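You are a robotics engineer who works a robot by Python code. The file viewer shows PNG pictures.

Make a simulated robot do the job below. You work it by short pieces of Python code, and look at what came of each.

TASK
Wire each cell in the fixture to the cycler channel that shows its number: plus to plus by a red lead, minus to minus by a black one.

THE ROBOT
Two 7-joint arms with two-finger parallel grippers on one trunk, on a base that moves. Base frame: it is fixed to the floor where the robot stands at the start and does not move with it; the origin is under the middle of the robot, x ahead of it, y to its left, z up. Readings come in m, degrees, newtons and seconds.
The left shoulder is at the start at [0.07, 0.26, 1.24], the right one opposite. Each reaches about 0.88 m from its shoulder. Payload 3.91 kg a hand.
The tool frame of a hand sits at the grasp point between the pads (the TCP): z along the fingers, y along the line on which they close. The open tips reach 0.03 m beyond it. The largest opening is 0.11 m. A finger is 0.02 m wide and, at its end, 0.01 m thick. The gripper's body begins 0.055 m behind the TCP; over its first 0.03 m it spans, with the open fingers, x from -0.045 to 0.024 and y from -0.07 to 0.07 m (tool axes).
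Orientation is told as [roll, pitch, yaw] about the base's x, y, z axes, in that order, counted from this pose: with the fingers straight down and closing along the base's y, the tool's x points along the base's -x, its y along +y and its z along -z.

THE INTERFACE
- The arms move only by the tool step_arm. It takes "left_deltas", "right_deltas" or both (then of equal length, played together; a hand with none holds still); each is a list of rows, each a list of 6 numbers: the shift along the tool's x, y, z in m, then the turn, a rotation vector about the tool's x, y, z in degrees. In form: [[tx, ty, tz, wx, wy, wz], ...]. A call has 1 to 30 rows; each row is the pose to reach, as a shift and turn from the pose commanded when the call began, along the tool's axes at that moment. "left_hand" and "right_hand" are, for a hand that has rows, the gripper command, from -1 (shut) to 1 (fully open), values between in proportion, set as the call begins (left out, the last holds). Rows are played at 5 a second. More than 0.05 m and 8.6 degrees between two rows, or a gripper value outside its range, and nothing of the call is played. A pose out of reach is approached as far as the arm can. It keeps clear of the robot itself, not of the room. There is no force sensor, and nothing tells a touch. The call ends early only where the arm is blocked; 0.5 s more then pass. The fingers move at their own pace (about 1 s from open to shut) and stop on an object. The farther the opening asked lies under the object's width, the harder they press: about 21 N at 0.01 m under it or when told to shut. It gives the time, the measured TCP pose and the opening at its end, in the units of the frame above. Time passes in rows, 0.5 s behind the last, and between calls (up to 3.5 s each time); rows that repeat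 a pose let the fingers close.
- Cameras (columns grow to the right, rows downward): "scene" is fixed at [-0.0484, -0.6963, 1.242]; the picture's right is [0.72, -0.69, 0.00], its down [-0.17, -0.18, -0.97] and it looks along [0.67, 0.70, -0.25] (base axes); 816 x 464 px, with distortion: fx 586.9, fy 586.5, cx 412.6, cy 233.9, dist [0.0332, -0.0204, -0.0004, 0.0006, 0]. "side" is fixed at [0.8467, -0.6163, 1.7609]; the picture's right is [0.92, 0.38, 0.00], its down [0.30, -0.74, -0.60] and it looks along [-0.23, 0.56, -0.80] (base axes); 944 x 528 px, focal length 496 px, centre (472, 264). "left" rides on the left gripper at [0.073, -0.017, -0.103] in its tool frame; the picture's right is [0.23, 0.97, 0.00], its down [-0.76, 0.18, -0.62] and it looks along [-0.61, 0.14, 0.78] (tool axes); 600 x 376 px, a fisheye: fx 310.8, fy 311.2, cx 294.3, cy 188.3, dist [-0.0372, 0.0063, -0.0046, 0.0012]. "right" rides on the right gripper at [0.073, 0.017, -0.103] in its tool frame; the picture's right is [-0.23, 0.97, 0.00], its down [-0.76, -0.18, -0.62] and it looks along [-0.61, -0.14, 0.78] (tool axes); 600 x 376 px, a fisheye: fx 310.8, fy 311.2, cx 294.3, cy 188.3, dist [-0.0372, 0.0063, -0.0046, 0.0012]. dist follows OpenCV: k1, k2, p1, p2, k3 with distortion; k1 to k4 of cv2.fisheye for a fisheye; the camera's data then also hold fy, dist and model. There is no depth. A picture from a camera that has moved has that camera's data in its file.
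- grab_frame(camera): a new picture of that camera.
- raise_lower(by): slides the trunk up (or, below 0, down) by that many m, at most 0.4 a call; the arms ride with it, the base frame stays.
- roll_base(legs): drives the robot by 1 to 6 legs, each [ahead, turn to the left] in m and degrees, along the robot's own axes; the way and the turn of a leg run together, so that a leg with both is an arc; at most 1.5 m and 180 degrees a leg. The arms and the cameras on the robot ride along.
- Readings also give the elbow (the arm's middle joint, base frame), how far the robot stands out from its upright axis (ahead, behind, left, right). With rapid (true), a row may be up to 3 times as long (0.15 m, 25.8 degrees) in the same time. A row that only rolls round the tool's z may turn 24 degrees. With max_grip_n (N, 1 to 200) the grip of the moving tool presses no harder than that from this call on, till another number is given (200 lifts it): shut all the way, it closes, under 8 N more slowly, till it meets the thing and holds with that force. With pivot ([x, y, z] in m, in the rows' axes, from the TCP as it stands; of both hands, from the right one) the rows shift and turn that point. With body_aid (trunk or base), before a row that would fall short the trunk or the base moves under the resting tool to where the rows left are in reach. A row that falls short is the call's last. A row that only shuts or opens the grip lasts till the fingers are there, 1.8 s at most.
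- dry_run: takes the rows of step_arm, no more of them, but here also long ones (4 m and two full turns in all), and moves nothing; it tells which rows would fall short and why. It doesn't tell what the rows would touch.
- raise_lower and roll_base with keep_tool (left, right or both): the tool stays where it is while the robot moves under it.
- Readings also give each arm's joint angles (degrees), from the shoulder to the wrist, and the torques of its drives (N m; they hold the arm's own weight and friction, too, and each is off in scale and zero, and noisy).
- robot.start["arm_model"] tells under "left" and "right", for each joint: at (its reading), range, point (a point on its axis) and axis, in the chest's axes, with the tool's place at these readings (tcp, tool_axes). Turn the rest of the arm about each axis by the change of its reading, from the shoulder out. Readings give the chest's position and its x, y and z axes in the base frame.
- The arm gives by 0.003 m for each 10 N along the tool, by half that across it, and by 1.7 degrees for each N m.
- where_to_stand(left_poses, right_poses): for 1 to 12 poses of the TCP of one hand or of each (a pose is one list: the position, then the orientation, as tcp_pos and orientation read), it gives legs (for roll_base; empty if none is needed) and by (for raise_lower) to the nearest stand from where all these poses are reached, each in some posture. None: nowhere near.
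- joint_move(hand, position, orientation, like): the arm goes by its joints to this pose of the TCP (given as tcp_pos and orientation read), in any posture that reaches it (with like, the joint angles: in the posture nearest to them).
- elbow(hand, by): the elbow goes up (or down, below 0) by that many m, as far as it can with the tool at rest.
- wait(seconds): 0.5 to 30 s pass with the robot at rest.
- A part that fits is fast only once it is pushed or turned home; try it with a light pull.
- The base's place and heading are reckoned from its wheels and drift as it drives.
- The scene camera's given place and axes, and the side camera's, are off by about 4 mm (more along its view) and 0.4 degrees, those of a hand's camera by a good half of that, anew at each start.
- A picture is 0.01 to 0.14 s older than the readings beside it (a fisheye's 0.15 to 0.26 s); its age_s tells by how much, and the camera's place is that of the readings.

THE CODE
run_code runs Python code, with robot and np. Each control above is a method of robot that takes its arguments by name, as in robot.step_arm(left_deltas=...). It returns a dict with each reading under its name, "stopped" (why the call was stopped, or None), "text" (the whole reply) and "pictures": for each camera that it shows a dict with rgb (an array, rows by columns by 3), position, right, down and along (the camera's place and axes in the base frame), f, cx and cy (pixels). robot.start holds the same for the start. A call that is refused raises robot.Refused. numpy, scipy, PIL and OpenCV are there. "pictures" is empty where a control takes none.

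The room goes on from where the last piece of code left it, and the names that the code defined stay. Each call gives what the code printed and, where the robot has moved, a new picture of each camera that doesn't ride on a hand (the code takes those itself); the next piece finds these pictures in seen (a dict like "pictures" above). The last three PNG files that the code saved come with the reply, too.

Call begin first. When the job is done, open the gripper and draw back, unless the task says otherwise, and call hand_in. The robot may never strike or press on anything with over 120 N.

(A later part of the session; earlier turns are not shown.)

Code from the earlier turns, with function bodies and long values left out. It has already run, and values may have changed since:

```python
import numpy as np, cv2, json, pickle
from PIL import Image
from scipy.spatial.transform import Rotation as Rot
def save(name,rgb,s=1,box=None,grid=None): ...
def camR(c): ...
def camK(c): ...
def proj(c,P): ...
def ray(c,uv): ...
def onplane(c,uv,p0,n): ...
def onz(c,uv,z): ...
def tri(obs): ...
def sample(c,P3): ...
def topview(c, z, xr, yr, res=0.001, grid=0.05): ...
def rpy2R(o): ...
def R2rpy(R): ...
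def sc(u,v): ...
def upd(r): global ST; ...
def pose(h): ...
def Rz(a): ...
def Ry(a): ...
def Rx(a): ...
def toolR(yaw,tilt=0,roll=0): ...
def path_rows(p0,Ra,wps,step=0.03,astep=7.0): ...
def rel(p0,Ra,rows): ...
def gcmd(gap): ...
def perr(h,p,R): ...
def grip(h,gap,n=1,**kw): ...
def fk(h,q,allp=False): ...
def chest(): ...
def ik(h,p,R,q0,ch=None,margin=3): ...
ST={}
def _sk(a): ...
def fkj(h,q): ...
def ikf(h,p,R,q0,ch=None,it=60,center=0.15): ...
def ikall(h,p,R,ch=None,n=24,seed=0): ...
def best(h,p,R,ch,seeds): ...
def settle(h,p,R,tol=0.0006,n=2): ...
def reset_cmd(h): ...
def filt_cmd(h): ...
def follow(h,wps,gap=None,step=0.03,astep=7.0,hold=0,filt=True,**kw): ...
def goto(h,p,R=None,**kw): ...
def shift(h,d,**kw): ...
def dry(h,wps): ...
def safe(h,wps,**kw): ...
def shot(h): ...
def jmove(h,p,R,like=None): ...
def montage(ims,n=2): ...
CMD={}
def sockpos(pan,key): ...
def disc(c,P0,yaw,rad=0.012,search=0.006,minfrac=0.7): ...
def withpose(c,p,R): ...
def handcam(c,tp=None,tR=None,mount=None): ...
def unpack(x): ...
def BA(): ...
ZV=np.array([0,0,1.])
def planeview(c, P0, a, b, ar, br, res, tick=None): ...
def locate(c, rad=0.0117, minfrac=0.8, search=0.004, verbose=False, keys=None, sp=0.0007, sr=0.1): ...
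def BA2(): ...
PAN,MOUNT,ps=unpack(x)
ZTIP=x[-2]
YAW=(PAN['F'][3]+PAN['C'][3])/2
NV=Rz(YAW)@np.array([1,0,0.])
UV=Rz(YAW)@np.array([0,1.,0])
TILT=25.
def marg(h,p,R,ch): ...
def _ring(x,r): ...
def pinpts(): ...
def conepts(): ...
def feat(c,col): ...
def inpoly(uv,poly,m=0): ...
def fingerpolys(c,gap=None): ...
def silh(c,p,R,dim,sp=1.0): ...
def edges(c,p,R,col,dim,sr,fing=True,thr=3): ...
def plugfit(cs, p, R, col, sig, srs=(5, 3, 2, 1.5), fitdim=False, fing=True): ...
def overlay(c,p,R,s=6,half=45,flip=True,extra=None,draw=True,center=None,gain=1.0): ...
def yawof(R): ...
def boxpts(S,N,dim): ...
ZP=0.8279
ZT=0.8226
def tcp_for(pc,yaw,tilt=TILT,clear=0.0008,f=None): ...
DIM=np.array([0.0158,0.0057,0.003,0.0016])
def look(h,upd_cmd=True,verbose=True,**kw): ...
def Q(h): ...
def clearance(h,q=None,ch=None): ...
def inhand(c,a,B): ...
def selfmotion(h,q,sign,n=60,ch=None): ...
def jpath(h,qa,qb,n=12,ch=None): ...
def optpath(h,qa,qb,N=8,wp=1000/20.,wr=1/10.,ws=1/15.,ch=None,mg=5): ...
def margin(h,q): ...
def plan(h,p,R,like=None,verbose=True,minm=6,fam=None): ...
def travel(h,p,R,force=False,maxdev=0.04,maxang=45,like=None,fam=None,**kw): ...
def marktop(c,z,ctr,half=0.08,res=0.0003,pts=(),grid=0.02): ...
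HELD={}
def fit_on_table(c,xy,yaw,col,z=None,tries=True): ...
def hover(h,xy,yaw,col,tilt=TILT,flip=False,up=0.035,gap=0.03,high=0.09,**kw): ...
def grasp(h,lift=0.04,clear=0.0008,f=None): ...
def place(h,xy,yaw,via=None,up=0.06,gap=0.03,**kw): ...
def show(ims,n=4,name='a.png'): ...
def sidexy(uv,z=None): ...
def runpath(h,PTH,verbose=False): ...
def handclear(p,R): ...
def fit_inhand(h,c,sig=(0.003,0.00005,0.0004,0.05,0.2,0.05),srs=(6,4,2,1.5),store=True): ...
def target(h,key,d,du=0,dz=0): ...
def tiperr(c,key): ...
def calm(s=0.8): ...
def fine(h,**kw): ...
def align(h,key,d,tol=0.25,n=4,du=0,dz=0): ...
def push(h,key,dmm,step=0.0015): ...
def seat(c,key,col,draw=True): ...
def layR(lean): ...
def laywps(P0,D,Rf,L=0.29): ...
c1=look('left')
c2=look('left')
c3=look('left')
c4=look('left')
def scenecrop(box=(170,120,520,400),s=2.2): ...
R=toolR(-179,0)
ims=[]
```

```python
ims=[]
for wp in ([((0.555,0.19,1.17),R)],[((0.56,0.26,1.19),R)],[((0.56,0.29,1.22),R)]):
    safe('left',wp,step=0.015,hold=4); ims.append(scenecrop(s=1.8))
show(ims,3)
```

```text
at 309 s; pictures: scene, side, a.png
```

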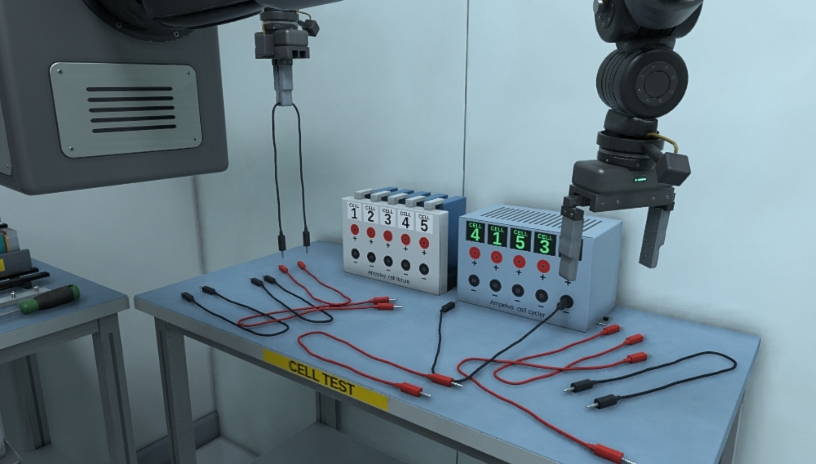

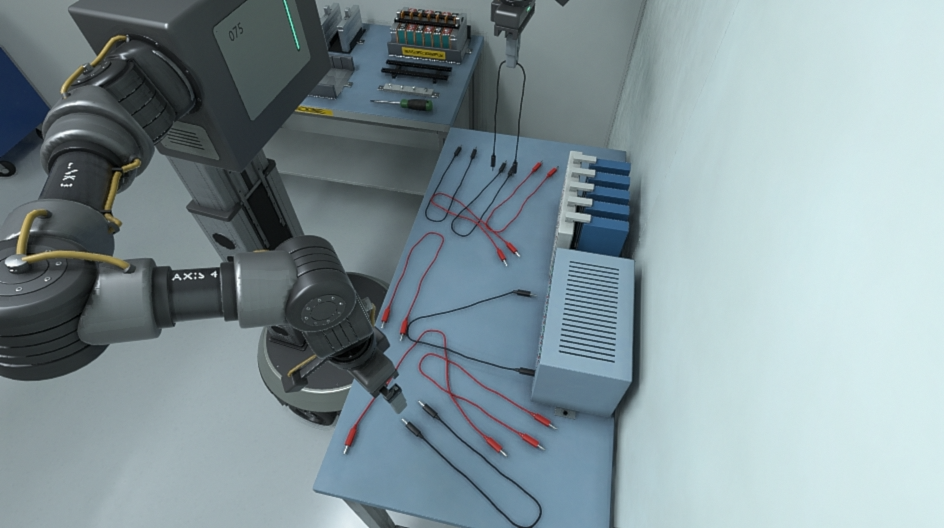

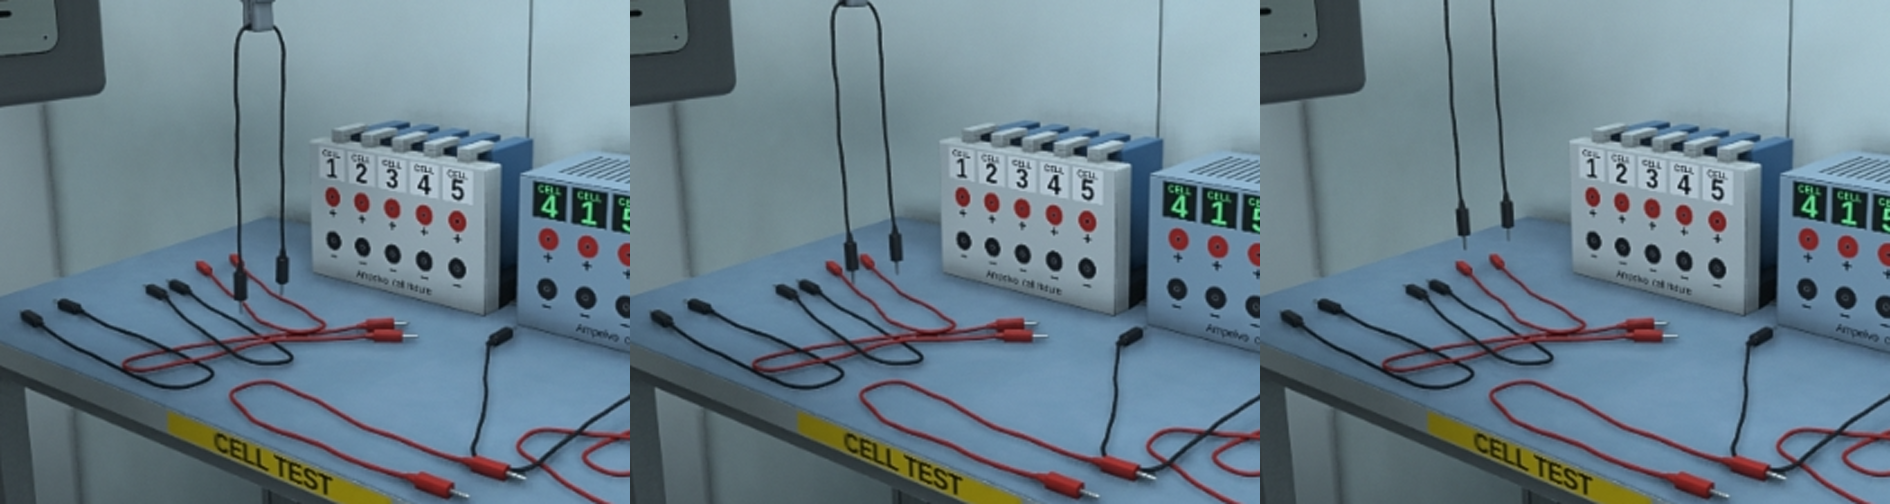

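```python
def layR2(Dyaw,lean,side=-1):
    # cable axis across D; fingers lean against D
    D=Rz(Dyaw)@np.array([1,0,0.]); ax=np.cross(ZV,D)
    return Rot.from_rotvec(ax*np.radians(lean)).as_matrix()@toolR(Dyaw+90*side,0)
Dy=150; D=Rz(Dy)@np.array([1,0,0.]); P0=np.array([0.738,-0.10,0])
print(layR2(Dy,35,1)[:,2],R2rpy(layR2(Dy,0,1)))
wp=laywps(P0,D,lambda f:layR2(Dy,35*f,1)); top=(wp[0][0]+ZV*0.04,wp[0][1])
print(dry('left',[((0.6,0.1,1.2),layR2(Dy,15,1)),top]+wp)); print(wp[-1][0])
safe('left',[((0.6,0.1,1.2),layR2(Dy,15,1)),top],step=0.015,astep=3); calm(2.0); print(Q('left'),clearance('left'))
```

```text
[ 0.4967 -0.2868 -0.8192] [   0.    0. -120.]
every row is in reach
[0.4869 0.045  0.8512]
([106, -13, -108, 64, -52, -1, 47], [0.47, 0.18, 1.43]) 0.262
at 321 s; pictures: scene, side
```

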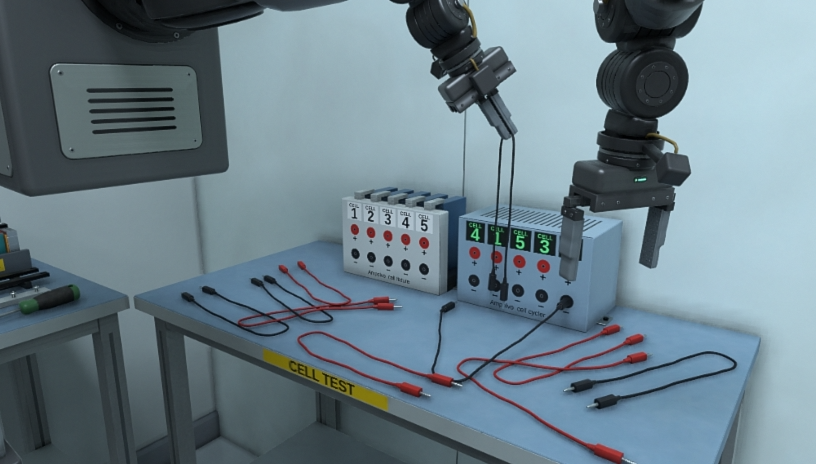

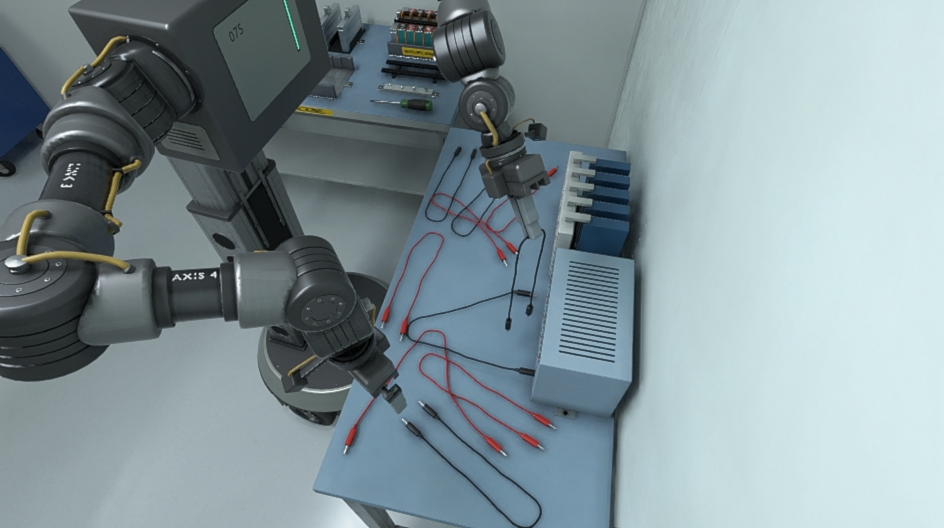

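```python
wp=laywps(P0,D,lambda f:layR2(Dy,35*f,1)); wp[-1]=(wp[-1][0]+ZV*0.004,wp[-1][1])
safe('left',wp,step=0.015,astep=4,hold=2)
grip('left',0.02); shift('left',[0,0,0.08],step=0.02)
safe('left',[((0.50,0.24,0.93),toolR(-90,-10))],gap=0.11,hold=2); calm(); c1=look('left')
safe('left',[((0.49,0.19,0.91),toolR(-175,-10))],hold=2); calm(); c3=look('left')
Image.fromarray(np.hstack([topview(c1,ZT+0.003,(0.36,0.70),(0.0,0.36),0.0004),topview(c3,ZT+0.003,(0.36,0.70),(0.0,0.36),0.0004)])).save('a.png')
```

```text
locate left 7 [ 0.48  0.91  0.73  0.03 -0.08 -0.04] 0.03015609145271427
locate left 0 [0. 0. 0. 0. 0. 0.] None
at 337 s; pictures: scene, side, a.png
```

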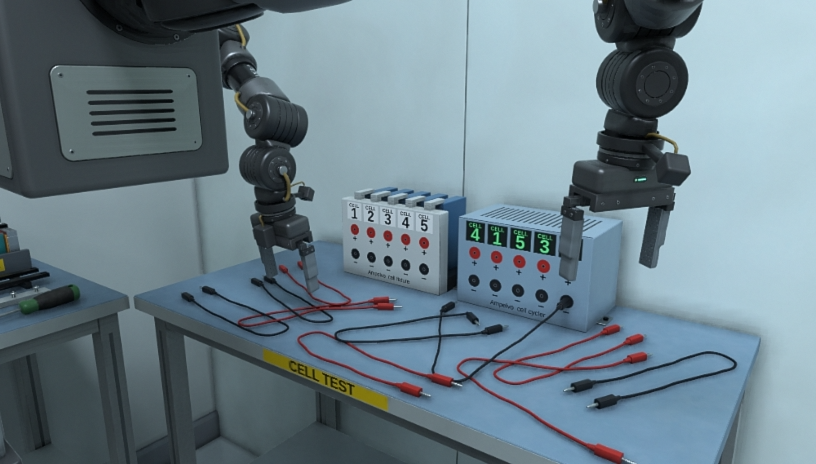

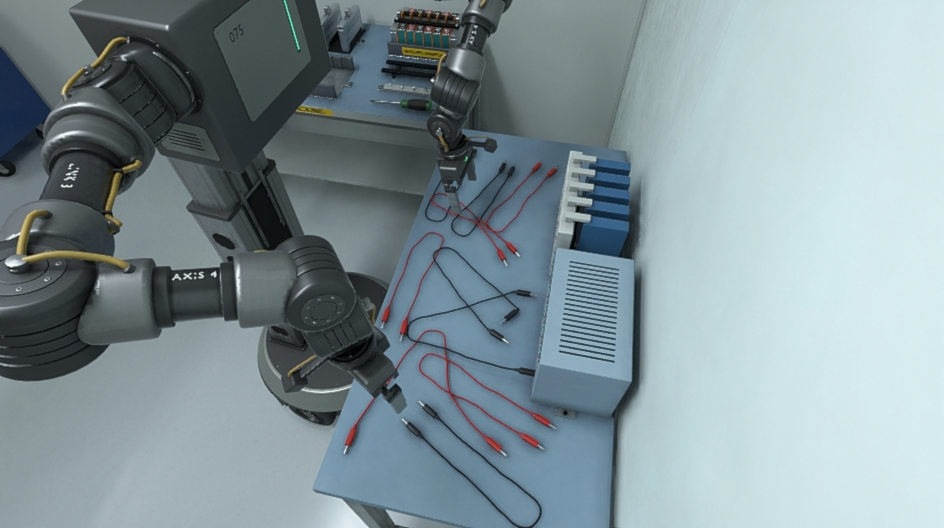

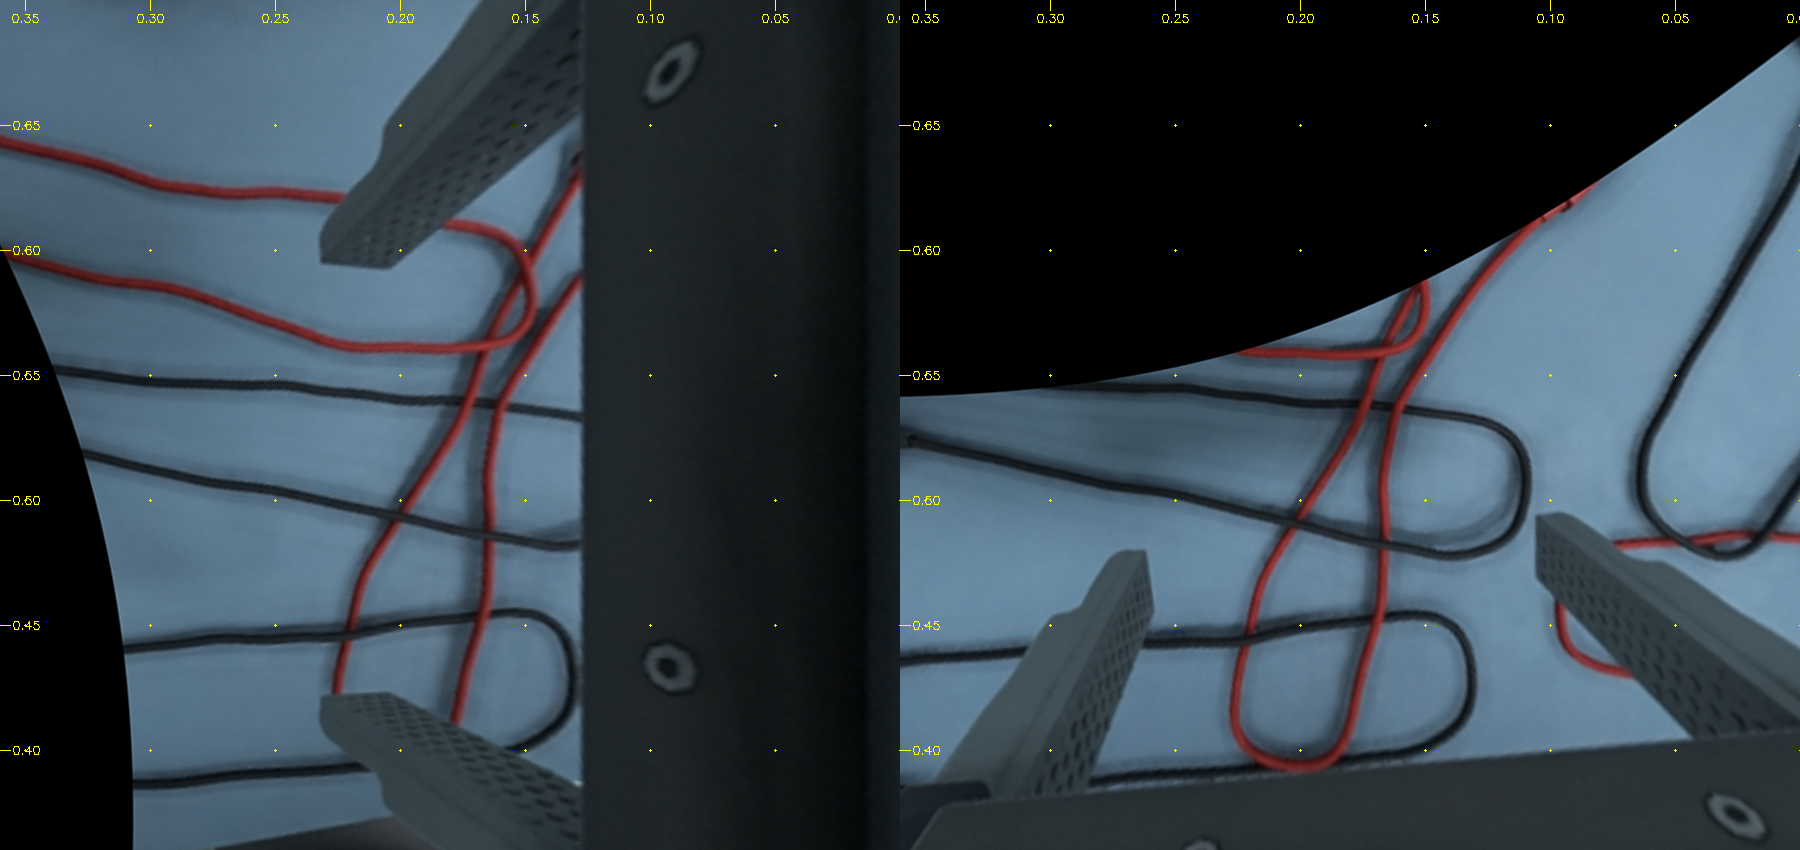

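```python
R=toolR(-179,0)
safe('left',[((0.418,0.226,0.89),R)],gap=0.02,hold=2); calm(); c4=look('left'); print(Q('left'))
show([marktop(c4,ZT+0.004,(0.42,0.21),half=0.06,res=0.00025,pts=[c4['ep']])],1)
```

```text
locate left 0 [0. 0. 0. 0. 0. 0.] None
([83, 24, -125, 120, -59, -24, -3], [0.45, 0.43, 1.27])
at 339 s; pictures: scene, side, a.png
```

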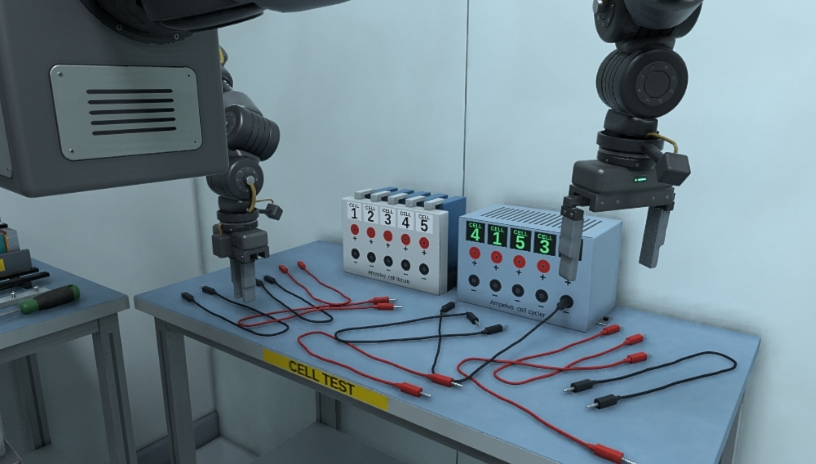

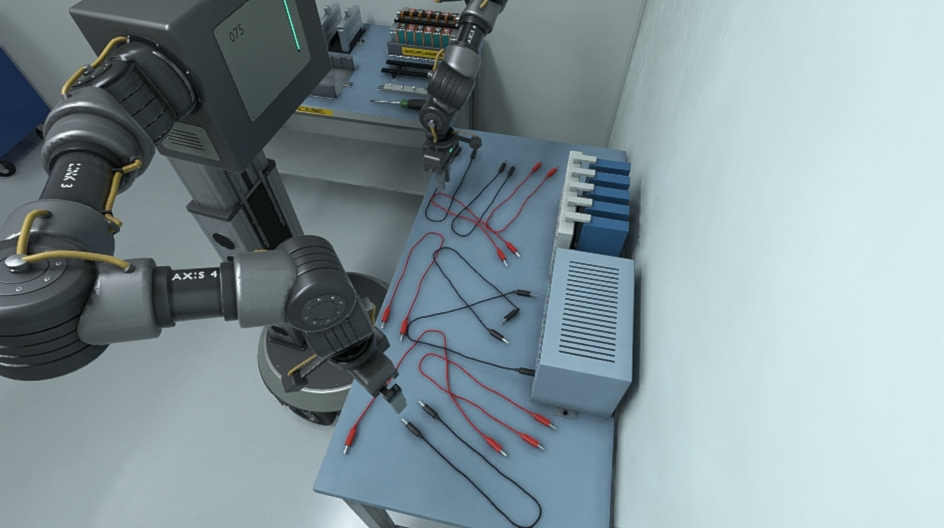

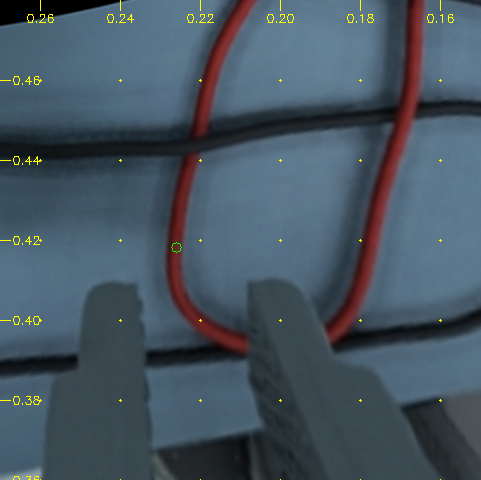

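```python
goto('left',(0.411,0.2255,ZT+ZTIP+0.001),R,step=0.012,hold=2); print(grip('left',0))
ims=[]
for wp in ([((0.413,0.222,0.89),R),((0.45,0.2,0.97),R)],[((0.49,0.18,1.06),R)],[((0.52,0.17,1.13),R)]):
    safe('left',wp,step=0.012,hold=3); ims.append(scenecrop(s=1.8))
print(ST['left_finger_gap']); show(ims,3)
```

```text
0.0028
0.0028
at 350 s; pictures: scene, side, a.png
```

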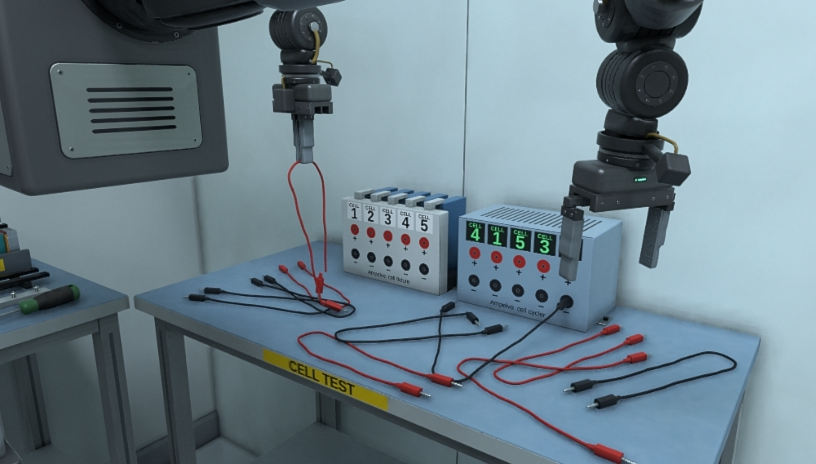

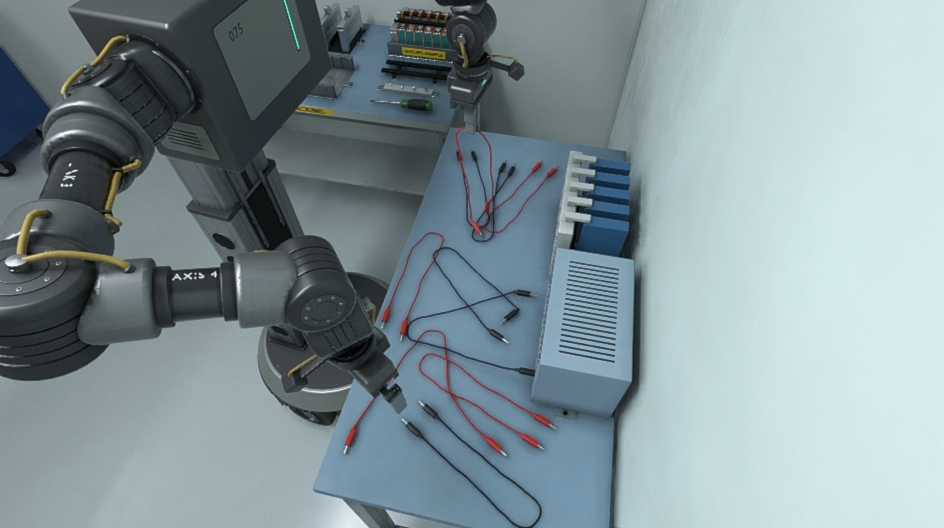

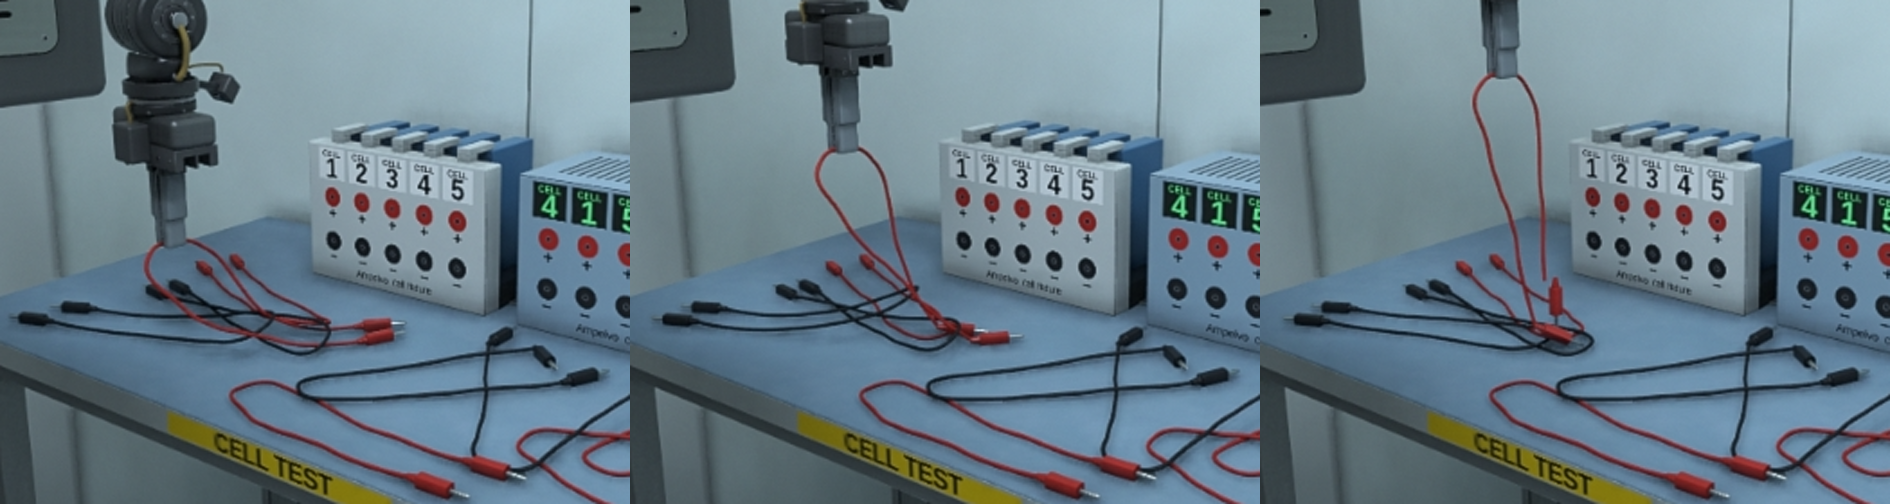

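```python
ims=[]
for wp in ([((0.52,0.17,1.18),R)],[((0.51,0.18,1.22),R)],[((0.49,0.2,1.26),R)]):
    safe('left',wp,step=0.01,hold=4); ims.append(scenecrop(s=1.8))
print(ST['left_finger_gap']); show(ims,3)
```

```text
0.0032
at 361 s; pictures: scene, side, a.png
```

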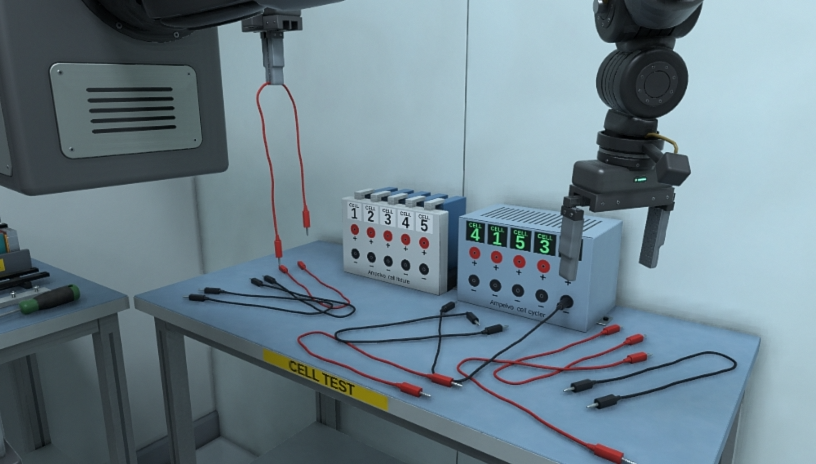

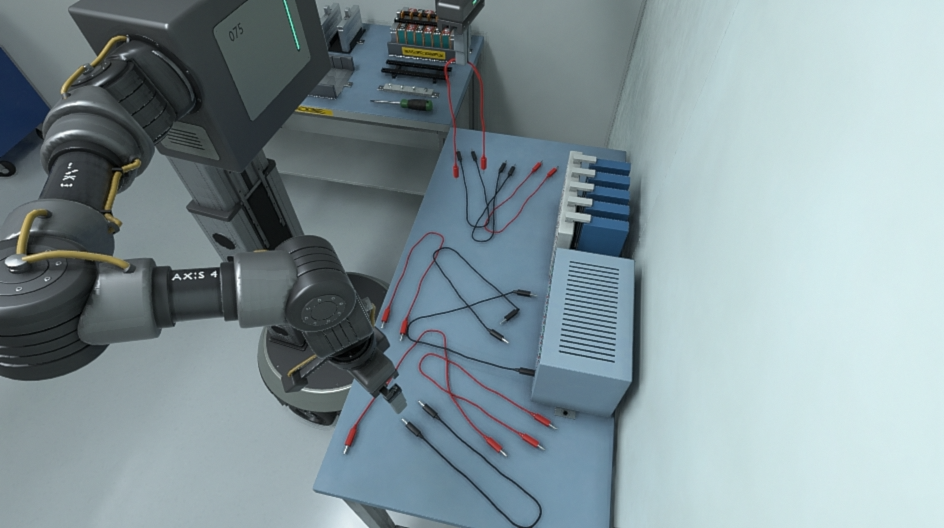

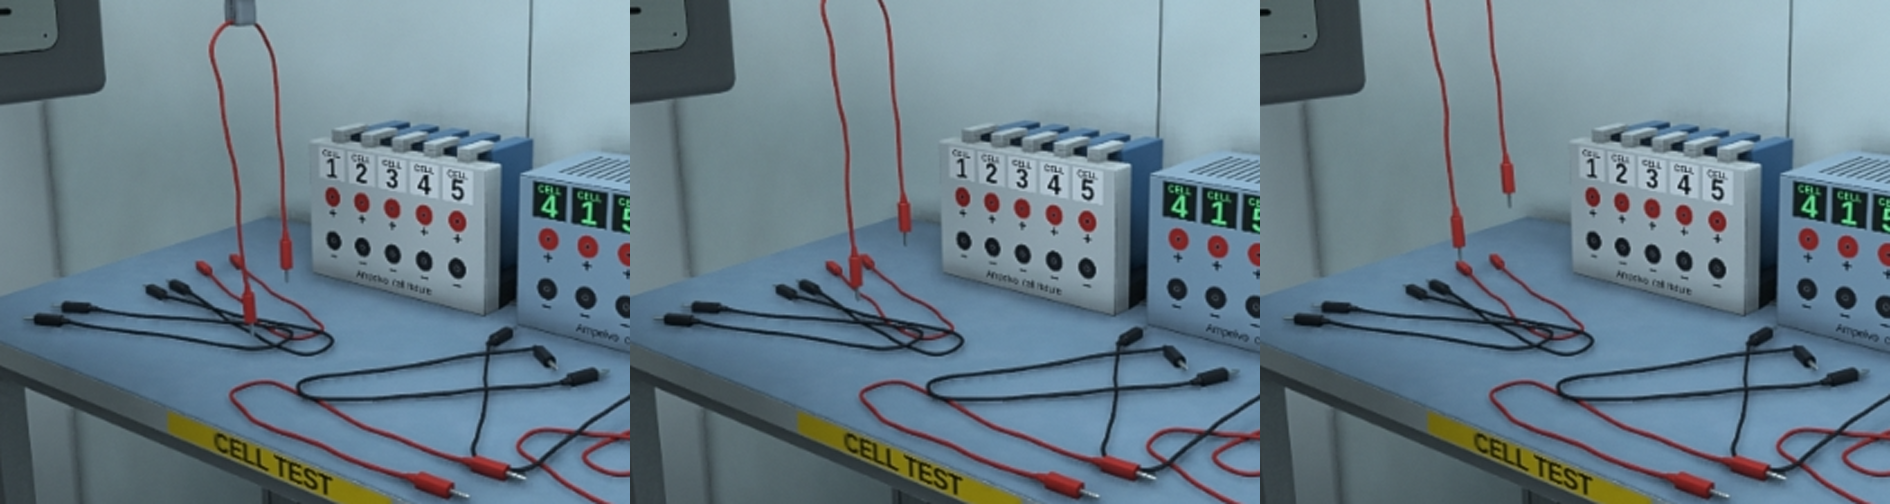

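```python
P0=np.array([0.432,0.255,0]); wp=laywps(P0,-UV,lambda f:layR(20*(1-f)),L=0.325); wp[-1]=(wp[-1][0]+ZV*0.008,wp[-1][1])
top=(wp[0][0]+ZV*0.04,wp[0][1])
print(dry('left',[top]+wp))
safe('left',[top],step=0.012,astep=3); calm(2.0)
cs=shot('scene'); cd=shot('side'); show([cv2.resize(cs['rgb'][100:400,150:450],None,fx=2,fy=2),cv2.resize(cd['rgb'][20:320,330:630],None,fx=2,fy=2)],2)
```

```text
every row is in reach
at 366 s; pictures: scene, side, a.png
```

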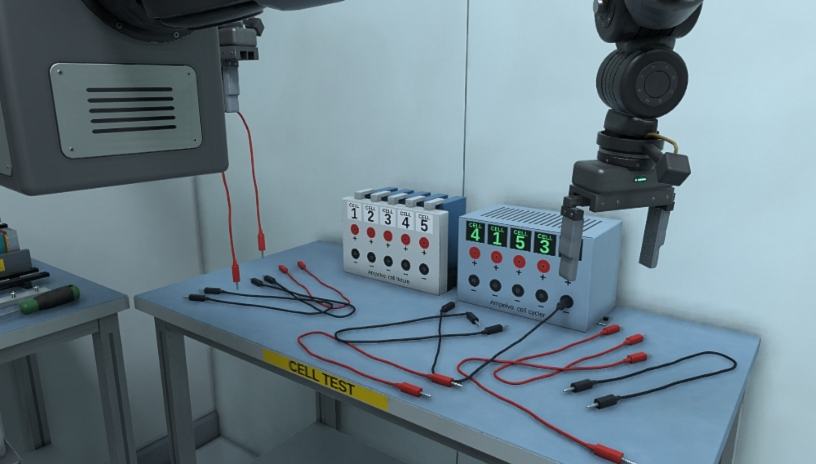

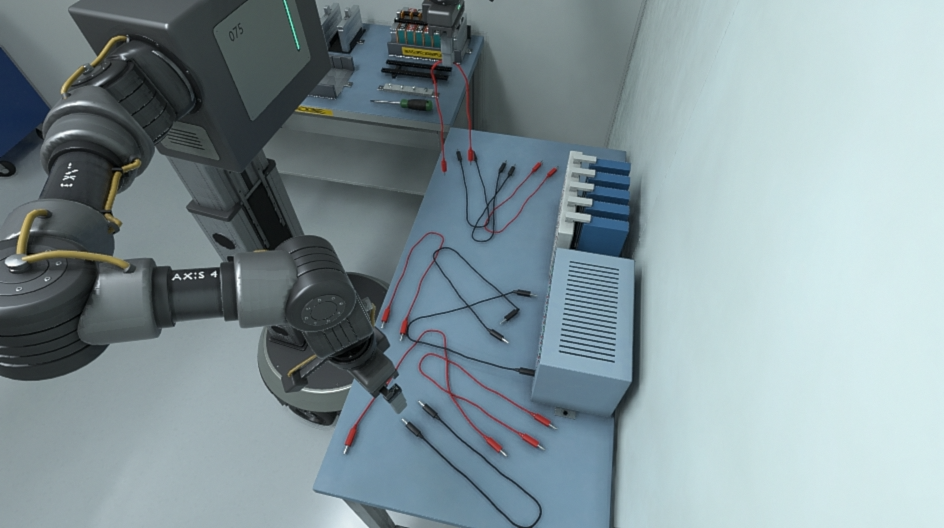

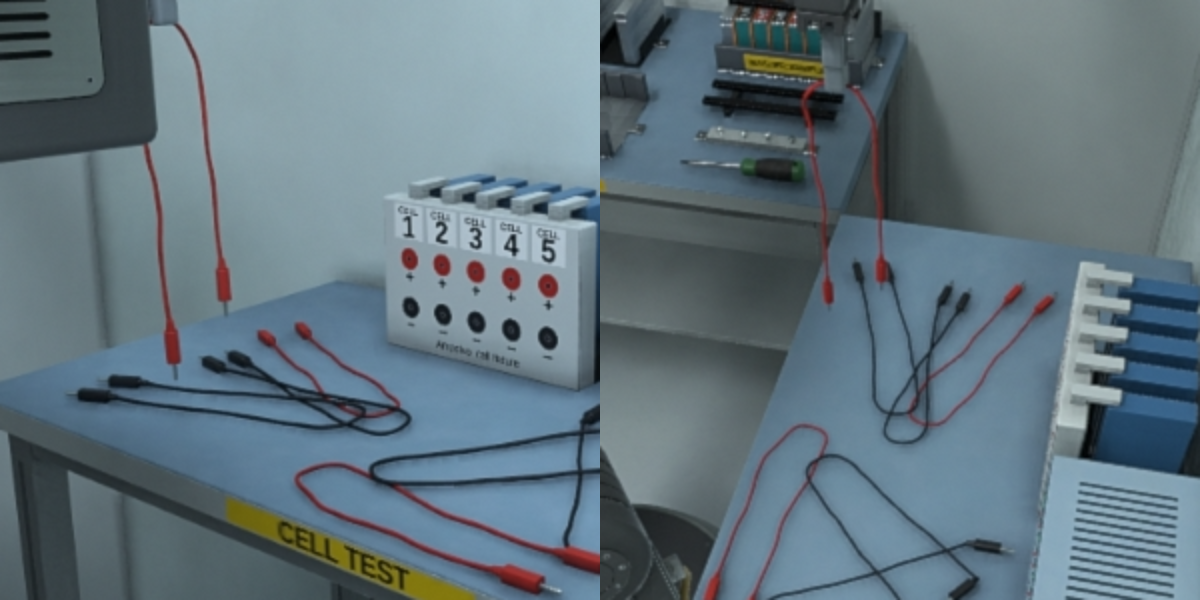

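```python
print(tri([(cs,(237.5,289.5)),(cd,(444.5,175))])[0],tri([(cs,(263,258)),(cd,(470.5,167))])[0])
safe('left',wp,step=0.015,astep=4,hold=2)
grip('left',0.02); shift('left',[0,0,0.08],step=0.02)
safe('left',[((0.52,0.1,1.0),toolR(-120,0)),((0.56,0.33,1.05),toolR(-60,10))])
cd=shot('side'); Image.fromarray(topview(cd,ZP,(0.33,0.82),(-0.3,0.5),0.0006)).save('a.png')
```

```text
[0.4169 0.2385 0.8796] [0.4822 0.2545 0.9194]
at 381 s; pictures: scene, side, a.png
```

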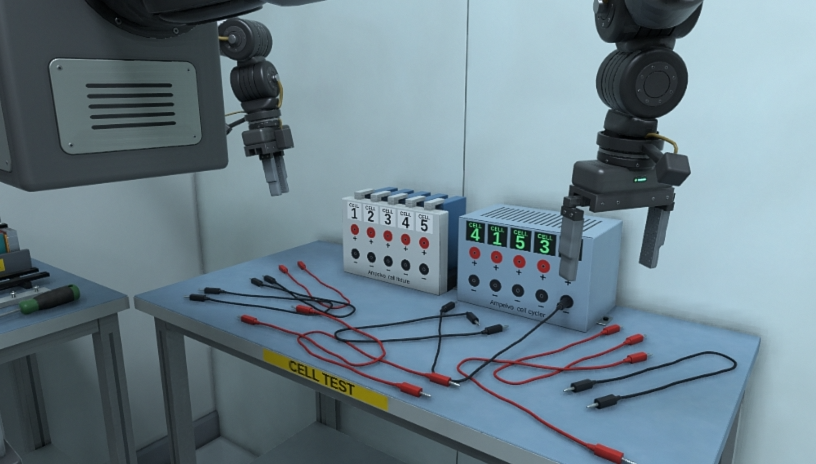

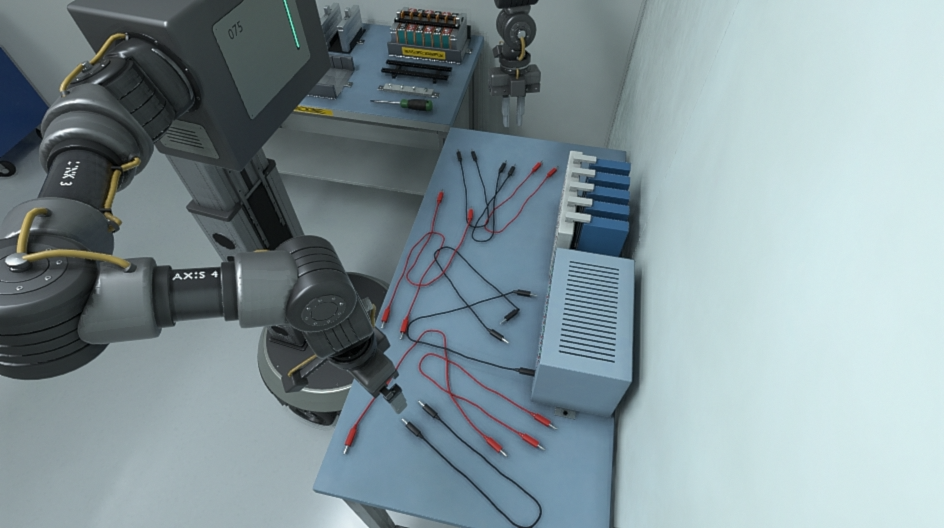

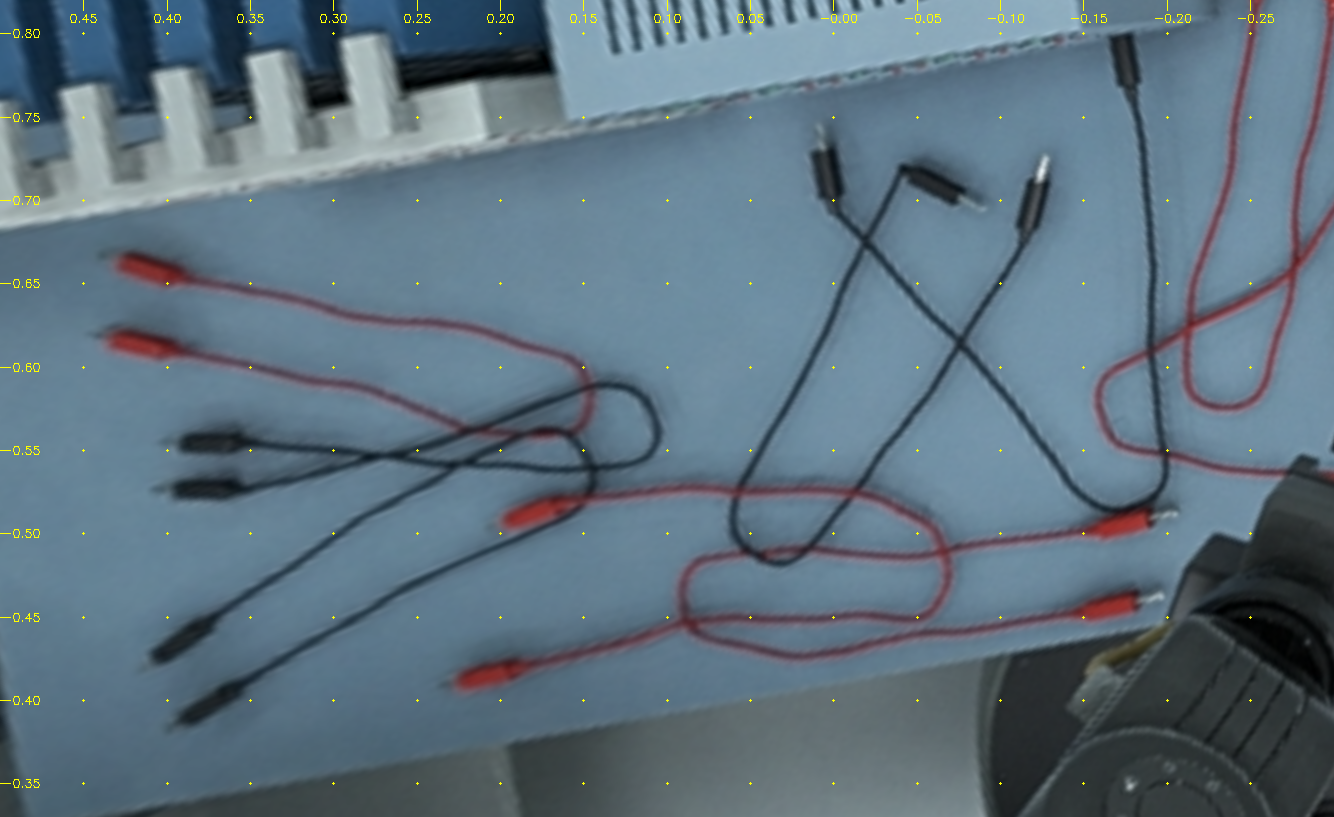

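```python
lib9 = r'''
def hover(h,xy,yaw,col,tilt=TILT,flip=False,up=0.035,gap=0.028,high=0.08,z=None,**kw):
    ty=yaw+(180 if flip else 0); p,R=tcp_for([xy[0],xy[1],ZP],ty,tilt)
    if min(handclear(p,R),handclear(p+ZV*up,R))<0.008: raise RuntimeError('hand too near the panel')
    if high: travel(h,p+ZV*high,R,gap=gap,**kw)
    d=dry(h,[(p+ZV*up,R),(p,R)])
    if 'every row' not in d: raise RuntimeError(d)
    goto(h,p+ZV*up,R,step=0.02,gap=gap); calm()
    c=look(h,minfrac=0.6,sp=0.001); a,B,inf=fit_on_table(c,xy,yaw,col,z=z); print('plug',a[:2],round(yawof(B),1),inf,Q(h),clearance(h))
    HELD[h]=dict(a=a,yaw=yawof(B),col=col,tilt=tilt,flip=flip,ok=inf['med']<0.4 and inf['frac']>0.5,im=overlay(c,a,B,s=3,half=70),c=c)
    return HELD[h]
def grasp(h,lift=0.04,clear=0.0008,f=None):
    H=HELD[h]
    if not H['ok']: raise RuntimeError('poor fit')
    ty=H['yaw']+(180 if H['flip'] else 0); p,R=tcp_for([H['a'][0],H['a'][1],ZP],ty,H['tilt'],clear=clear,f=f)
    if handclear(p,R)<0.005: raise RuntimeError('hand too near the panel')
    follow(h,[(p+ZV*0.02,R),(p+ZV*0.002,R)],step=0.012,filt=False); goto(h,p,R,filt=False); calm(0.5)
    c0=handcam(shot(h)); g=grip(h,0); calm(0.5); c1=look(h,upd_cmd=False,verbose=False,minfrac=0.6,sp=0.001); H['c1']=c1
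    hp=c1['eR'].T@(np.r_[H['a'][:2],ZP]-c1['ep']); hp[1]=0; H['hp'],H['hR']=hp,R.T@Rz(H['yaw']); H['hp0']=hp.copy()
    shift(h,[0,0,lift],step=0.012); calm(0.5); c2=handcam(shot(h)); H['c2']=c2; g2=ST[h+'_finger_gap']
    a,B,inf=fit_inhand(h,c2,sig=(0.003,0.00005,0.0006,0.05,0.2,0.05))
    print('grasp: table',H['hp0']*1000,'n',c1['nsock'],'fit',H['hp']*1000,inf,'gap',g,g2)
    gn=1.5 if H['col']=='k' else 1.15
    H['ims']=[H['im'],overlay(c0,a-ZV*lift,B,s=4,half=52,draw=False,gain=gn)]+[overlay(c,c['ep']+c['eR']@H['hp'],c['eR']@H['hR'],s=4,half=52,gain=gn) for c in(c1,c2)]
    if not 0.0095<g2<0.0122: raise RuntimeError('odd gap')
def align(h,key,d,tol=0.35,n=5,du=0,dz=0):
    for i in range(n):
        c=fine(h); e,an=tiperr(c,key)
        if c['nsock']<2: show([cv2.resize(c['rgb'][::-1,::-1],None,fx=2,fy=2)],1); raise RuntimeError('too few sockets seen')
        print('  align',e,an,c['nsock'],round(c['rms'],2))
        p,R=CMD[h]; K=1.0 if i==0 else 0.6
        if abs(e[1]-du*1000)<tol and abs(e[2]-dz*1000)<tol and abs(e[0]+d*1000)<1.2 and np.abs(an).max()<0.5: break
        CMD[h]=(p+K*(c['ep']-p),Rot.from_rotvec(K*Rot.from_matrix(c['eR']@R.T).as_rotvec()).as_matrix()@R)
        p,R=target(h,key,d,du,dz); goto(h,p,R,step=0.004,filt=False)
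    return c
def push(h,key,to,step=0.0015):
    H=HELD[h]; p,R=CMD[h]; e0=tiperr(dict(hand=h,ep=p,eR=R),key)[0][0]
    shift(h,NV*(to-e0)/1000,step=step); c=fine(h,search=0.004,sp=0.004,guess=True); e,an=tiperr(c,key)
    a,B,inf=fit_inhand(h,c,store=False,srs=(3,2,1.5),sig=(0.003,0.00005,0.0002,0.05,0.2,0.05))
    print('  cmd %.1f is'%to,e,'n',c['nsock'],'slip',inf['d'][[0,2]],'t6',ST[h+'_joint torques'][5],'gap',ST[h+'_finger_gap'])
    c['ov']=overlay(c,c['ep']+c['eR']@H['hp'],c['eR']@H['hR'],s=4,half=50,gain=1.5 if H['col']=='k' else 1.15,extra=[sockpos(PAN,key)]); c['e']=e; c['slip']=inf['d'][0]
    if c['nsock']<1: raise RuntimeError('no sockets seen')
    return c
def fine(h,guess=False,**kw):
    calm(); kw.setdefault('minfrac',0.5); kw.setdefault('sp',0.003); c=shot(h)
    if guess:
        dv=c['tp']+DRIFT['t'](c['tp'])-c['cp']; c['cp']=c['cp']+NV*np.clip(dv@NV,-0.008,0.003)
    return locate(c,**kw)
DRIFT={'t':lambda p:np.zeros(3)}
def approach(h,key,via=None):
    p,R=target(h,key,0.010)
    for v in (via or []): travel(h,*v,step=0.02,astep=6)
    travel(h,p-NV*0.012+ZV*0.03,R,step=0.02,astep=6)
    d=dry(h,[(p,R),(p+NV*0.034,R)])
    if 'every row' not in d: raise RuntimeError(d)
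    goto(h,p,R,step=0.012); c=fine(h,search=0.006,sp=0.005); H=HELD[h]
    a,B,inf=fit_inhand(h,c,sig=(0.002,0.00005,0.0003,0.05,0.2,0.05),srs=(3,2,1.5)); print('in hand',H['hp']*1000,inf,Q(h),clearance(h))
    if c['nsock']>=2: CMD[h]=(c['ep'],c['eR']); goto(h,*target(h,key,0.003),step=0.004,filt=False)
    c=align(h,key,0.003); H['ims']=[overlay(c,c['ep']+c['eR']@H['hp'],c['eR']@H['hR'],s=4,half=50,gain=1.5 if H['col']=='k' else 1.15,extra=[sockpos(PAN,key)])]
DONE={}
def insert(h,key):
    H=HELD[h]; ims=H['ims']
    c=push(h,key,4); ims.append(c['ov'])
    if c['e'][0]+c['slip']<1.3: shift(h,-NV*0.008,step=0.002); show(ims); raise RuntimeError('pin did not enter')
    c=push(h,key,11)
    if c['e'][0]+c['slip']<7: shift(h,-NV*0.003,step=0.002); ims.append(c['ov']); show(ims); raise RuntimeError('pin sticks')
    c=push(h,key,21); e1=c['e'][0]; to=21
    for i in range(3):
        to+=2.5; c=push(h,key,to); e2=c['e'][0]
        if e2-e1<0.45 and e2+c['slip']>15.0: break
        e1=e2
    else: shift(h,-NV*(to-e2)/1000,step=0.002); ims.append(c['ov']); show(ims); raise RuntimeError('not home')
    ims.append(c['ov'])
    c=push(h,key,e2-2.2,step=0.002); held=e2-c['e'][0]
    c=push(h,key,e2+4.5,step=0.002); shift(h,-NV*0.004,step=0.002); print('  home at %.1f, the pull moved it %.2f'%(e2,held))
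    if held>0.9: show(ims); raise RuntimeError('does not hold')
    grip(h,0.026); p,R=CMD[h]; follow(h,[(p-NV*0.008+ZV*0.02,R),(p-NV*0.035+ZV*0.055,R)],step=0.012,filt=False)
    c=fine(h); ims.append(seat(c,key,H['col']))
    a,B,inf=plugfit([c],sockpos(PAN,key)-NV*DIM[0],Rz(YAW),H['col'],[.003,.0003,.0003,3,1,1],srs=(3,2,1.5)); print('  seat',inf['d'],inf['n'],inf['med'])
    if c['nsock']>=3: CMD[h]=(c['ep'],c['eR'])
    DONE[key]=H['col']; show(ims)
'''
open('lib9.py','w').write(lib9); exec(lib9); DONE[('C',4,0)]='k'
travel('right',(0.64,-0.22,1.0),toolR(20,25)); travel('right',(0.67,-0.14,0.96),toolR(0,25))
H=hover('right',(0.697,-0.119),-14,'k'); grasp('right'); show(H['ims'])
```

```text
locate right 3 [ 0.02  1.94 -0.05 -0.26 -0.03  0.08] 0.037778706822111
plug [ 0.6976 -0.1189] -14.4 {'n': 121, 'med': 0.21, 'd': array([ 0.56,  0.21, -0.01, -0.03,  0.01, -0.39]), 'frac': 0.86} ([72, 17, -99, 78, -66, -39, 166], [0.52, -0.31, 1.21]) 0.128
grasp: table [ 2.7967  0.     25.4888] n 1 fit [ 2.7201 -0.0681 24.2655] {'n': 39, 'med': 0.27, 'd': array([-0.45, -0.07,  1.14, -0.  ,  0.1 ,  0.02])} gap 0.0109 0.0109
at 392 s; pictures: scene, side, a.png
```

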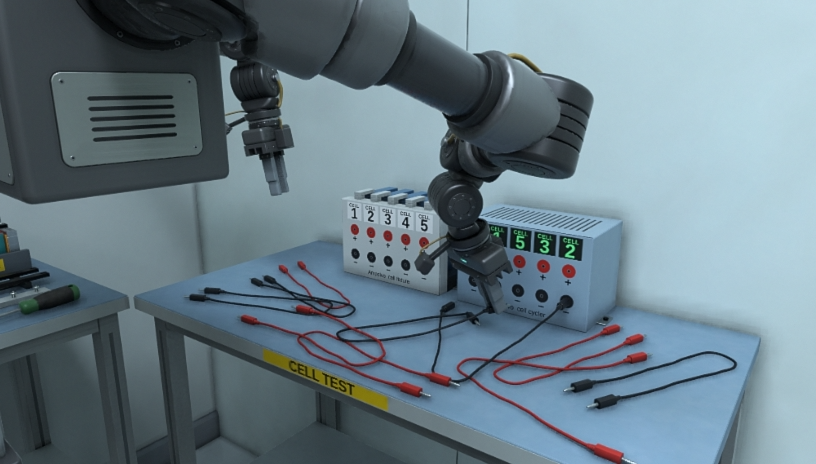

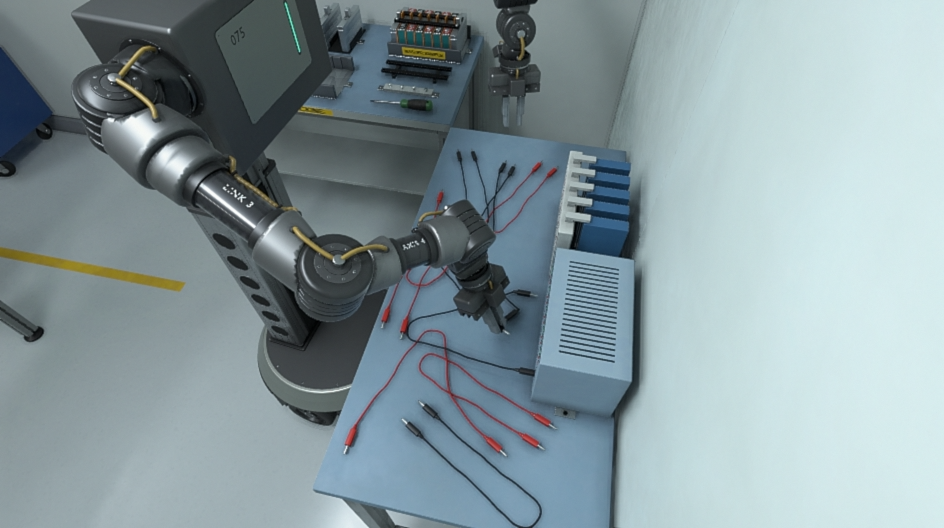

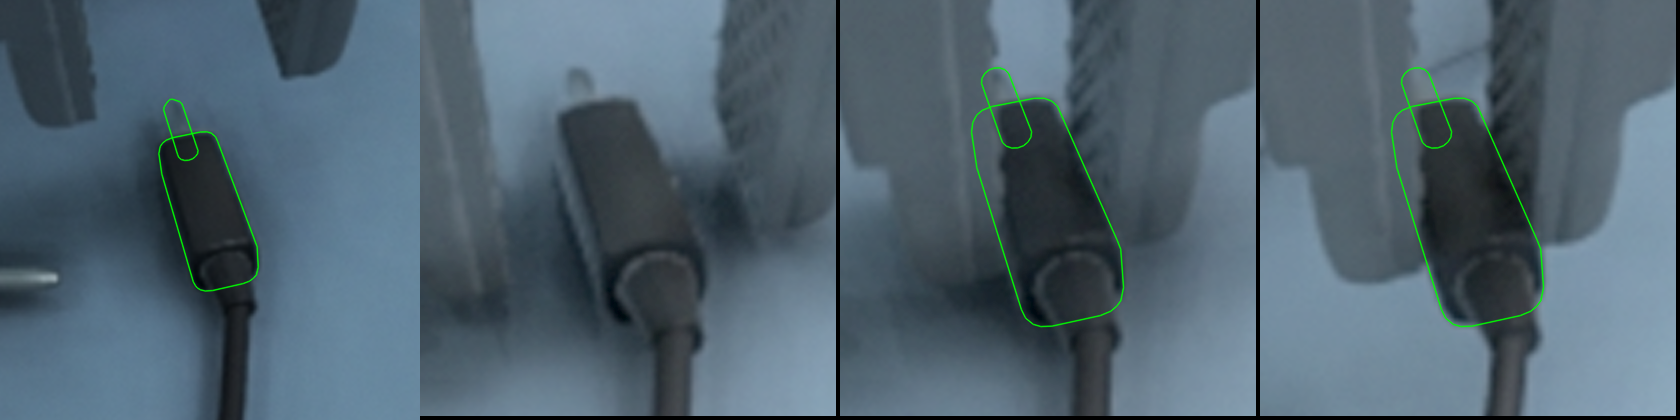

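```python
key=('C',3,0); approach('right',key); insert('right',key)
```

```text
in hand [ 2.5833 -0.1148 24.3616] {'n': 38, 'med': 0.22, 'd': array([ 0.16, -0.05, -0.03, -0.  ,  0.15,  0.01])} ([71, 26, -94, 73, -51, -28, 122], [0.5, -0.36, 1.21]) 0.094
  align [-2.69  0.14 -0.52] [-0.13  0.02  0.06] 4 0.03
  align [-2.7   0.12 -0.58] [-0.12  0.02  0.07] 4 0.03
  align [-3.47 -0.07  0.93] [ 0.03 -0.06 -0.03] 4 0.04
  align [-3.46 -0.06  0.94] [ 0.04 -0.06 -0.03] 4 0.04
  align [-3.28 -0.02 -0.31] [ 0.02 -0.05 -0.02] 4 0.04
  cmd 4.0 is [2.87 0.19 1.04] n 4 slip [0.09 0.03] t6 -0.19 gap 0.0109
  cmd 11.0 is [9.54 0.31 0.71] n 5 slip [-0.36 -0.07] t6 -0.18 gap 0.0109
  cmd 21.0 is [16.18  0.22  0.7 ] n 5 slip [0.09 0.11] t6 -0.65 gap 0.0109
  cmd 23.5 is [16.18  0.23  0.67] n 5 slip [0.09 0.08] t6 -1.06 gap 0.0109
  cmd 14.0 is [16.04  0.16  0.59] n 2 slip [0.08 0.12] t6 0.2 gap 0.0109
  cmd 20.7 is [16.14  0.21  0.66] n 5 slip [0.09 0.14] t6 -0.49 gap 0.0109
  home at 16.2, the pull moved it 0.14
  seat [ 1.08  0.09 -0.   -3.19 -0.07 -0.33] 67 0.18
at 419 s; pictures: scene, side, a.png
```

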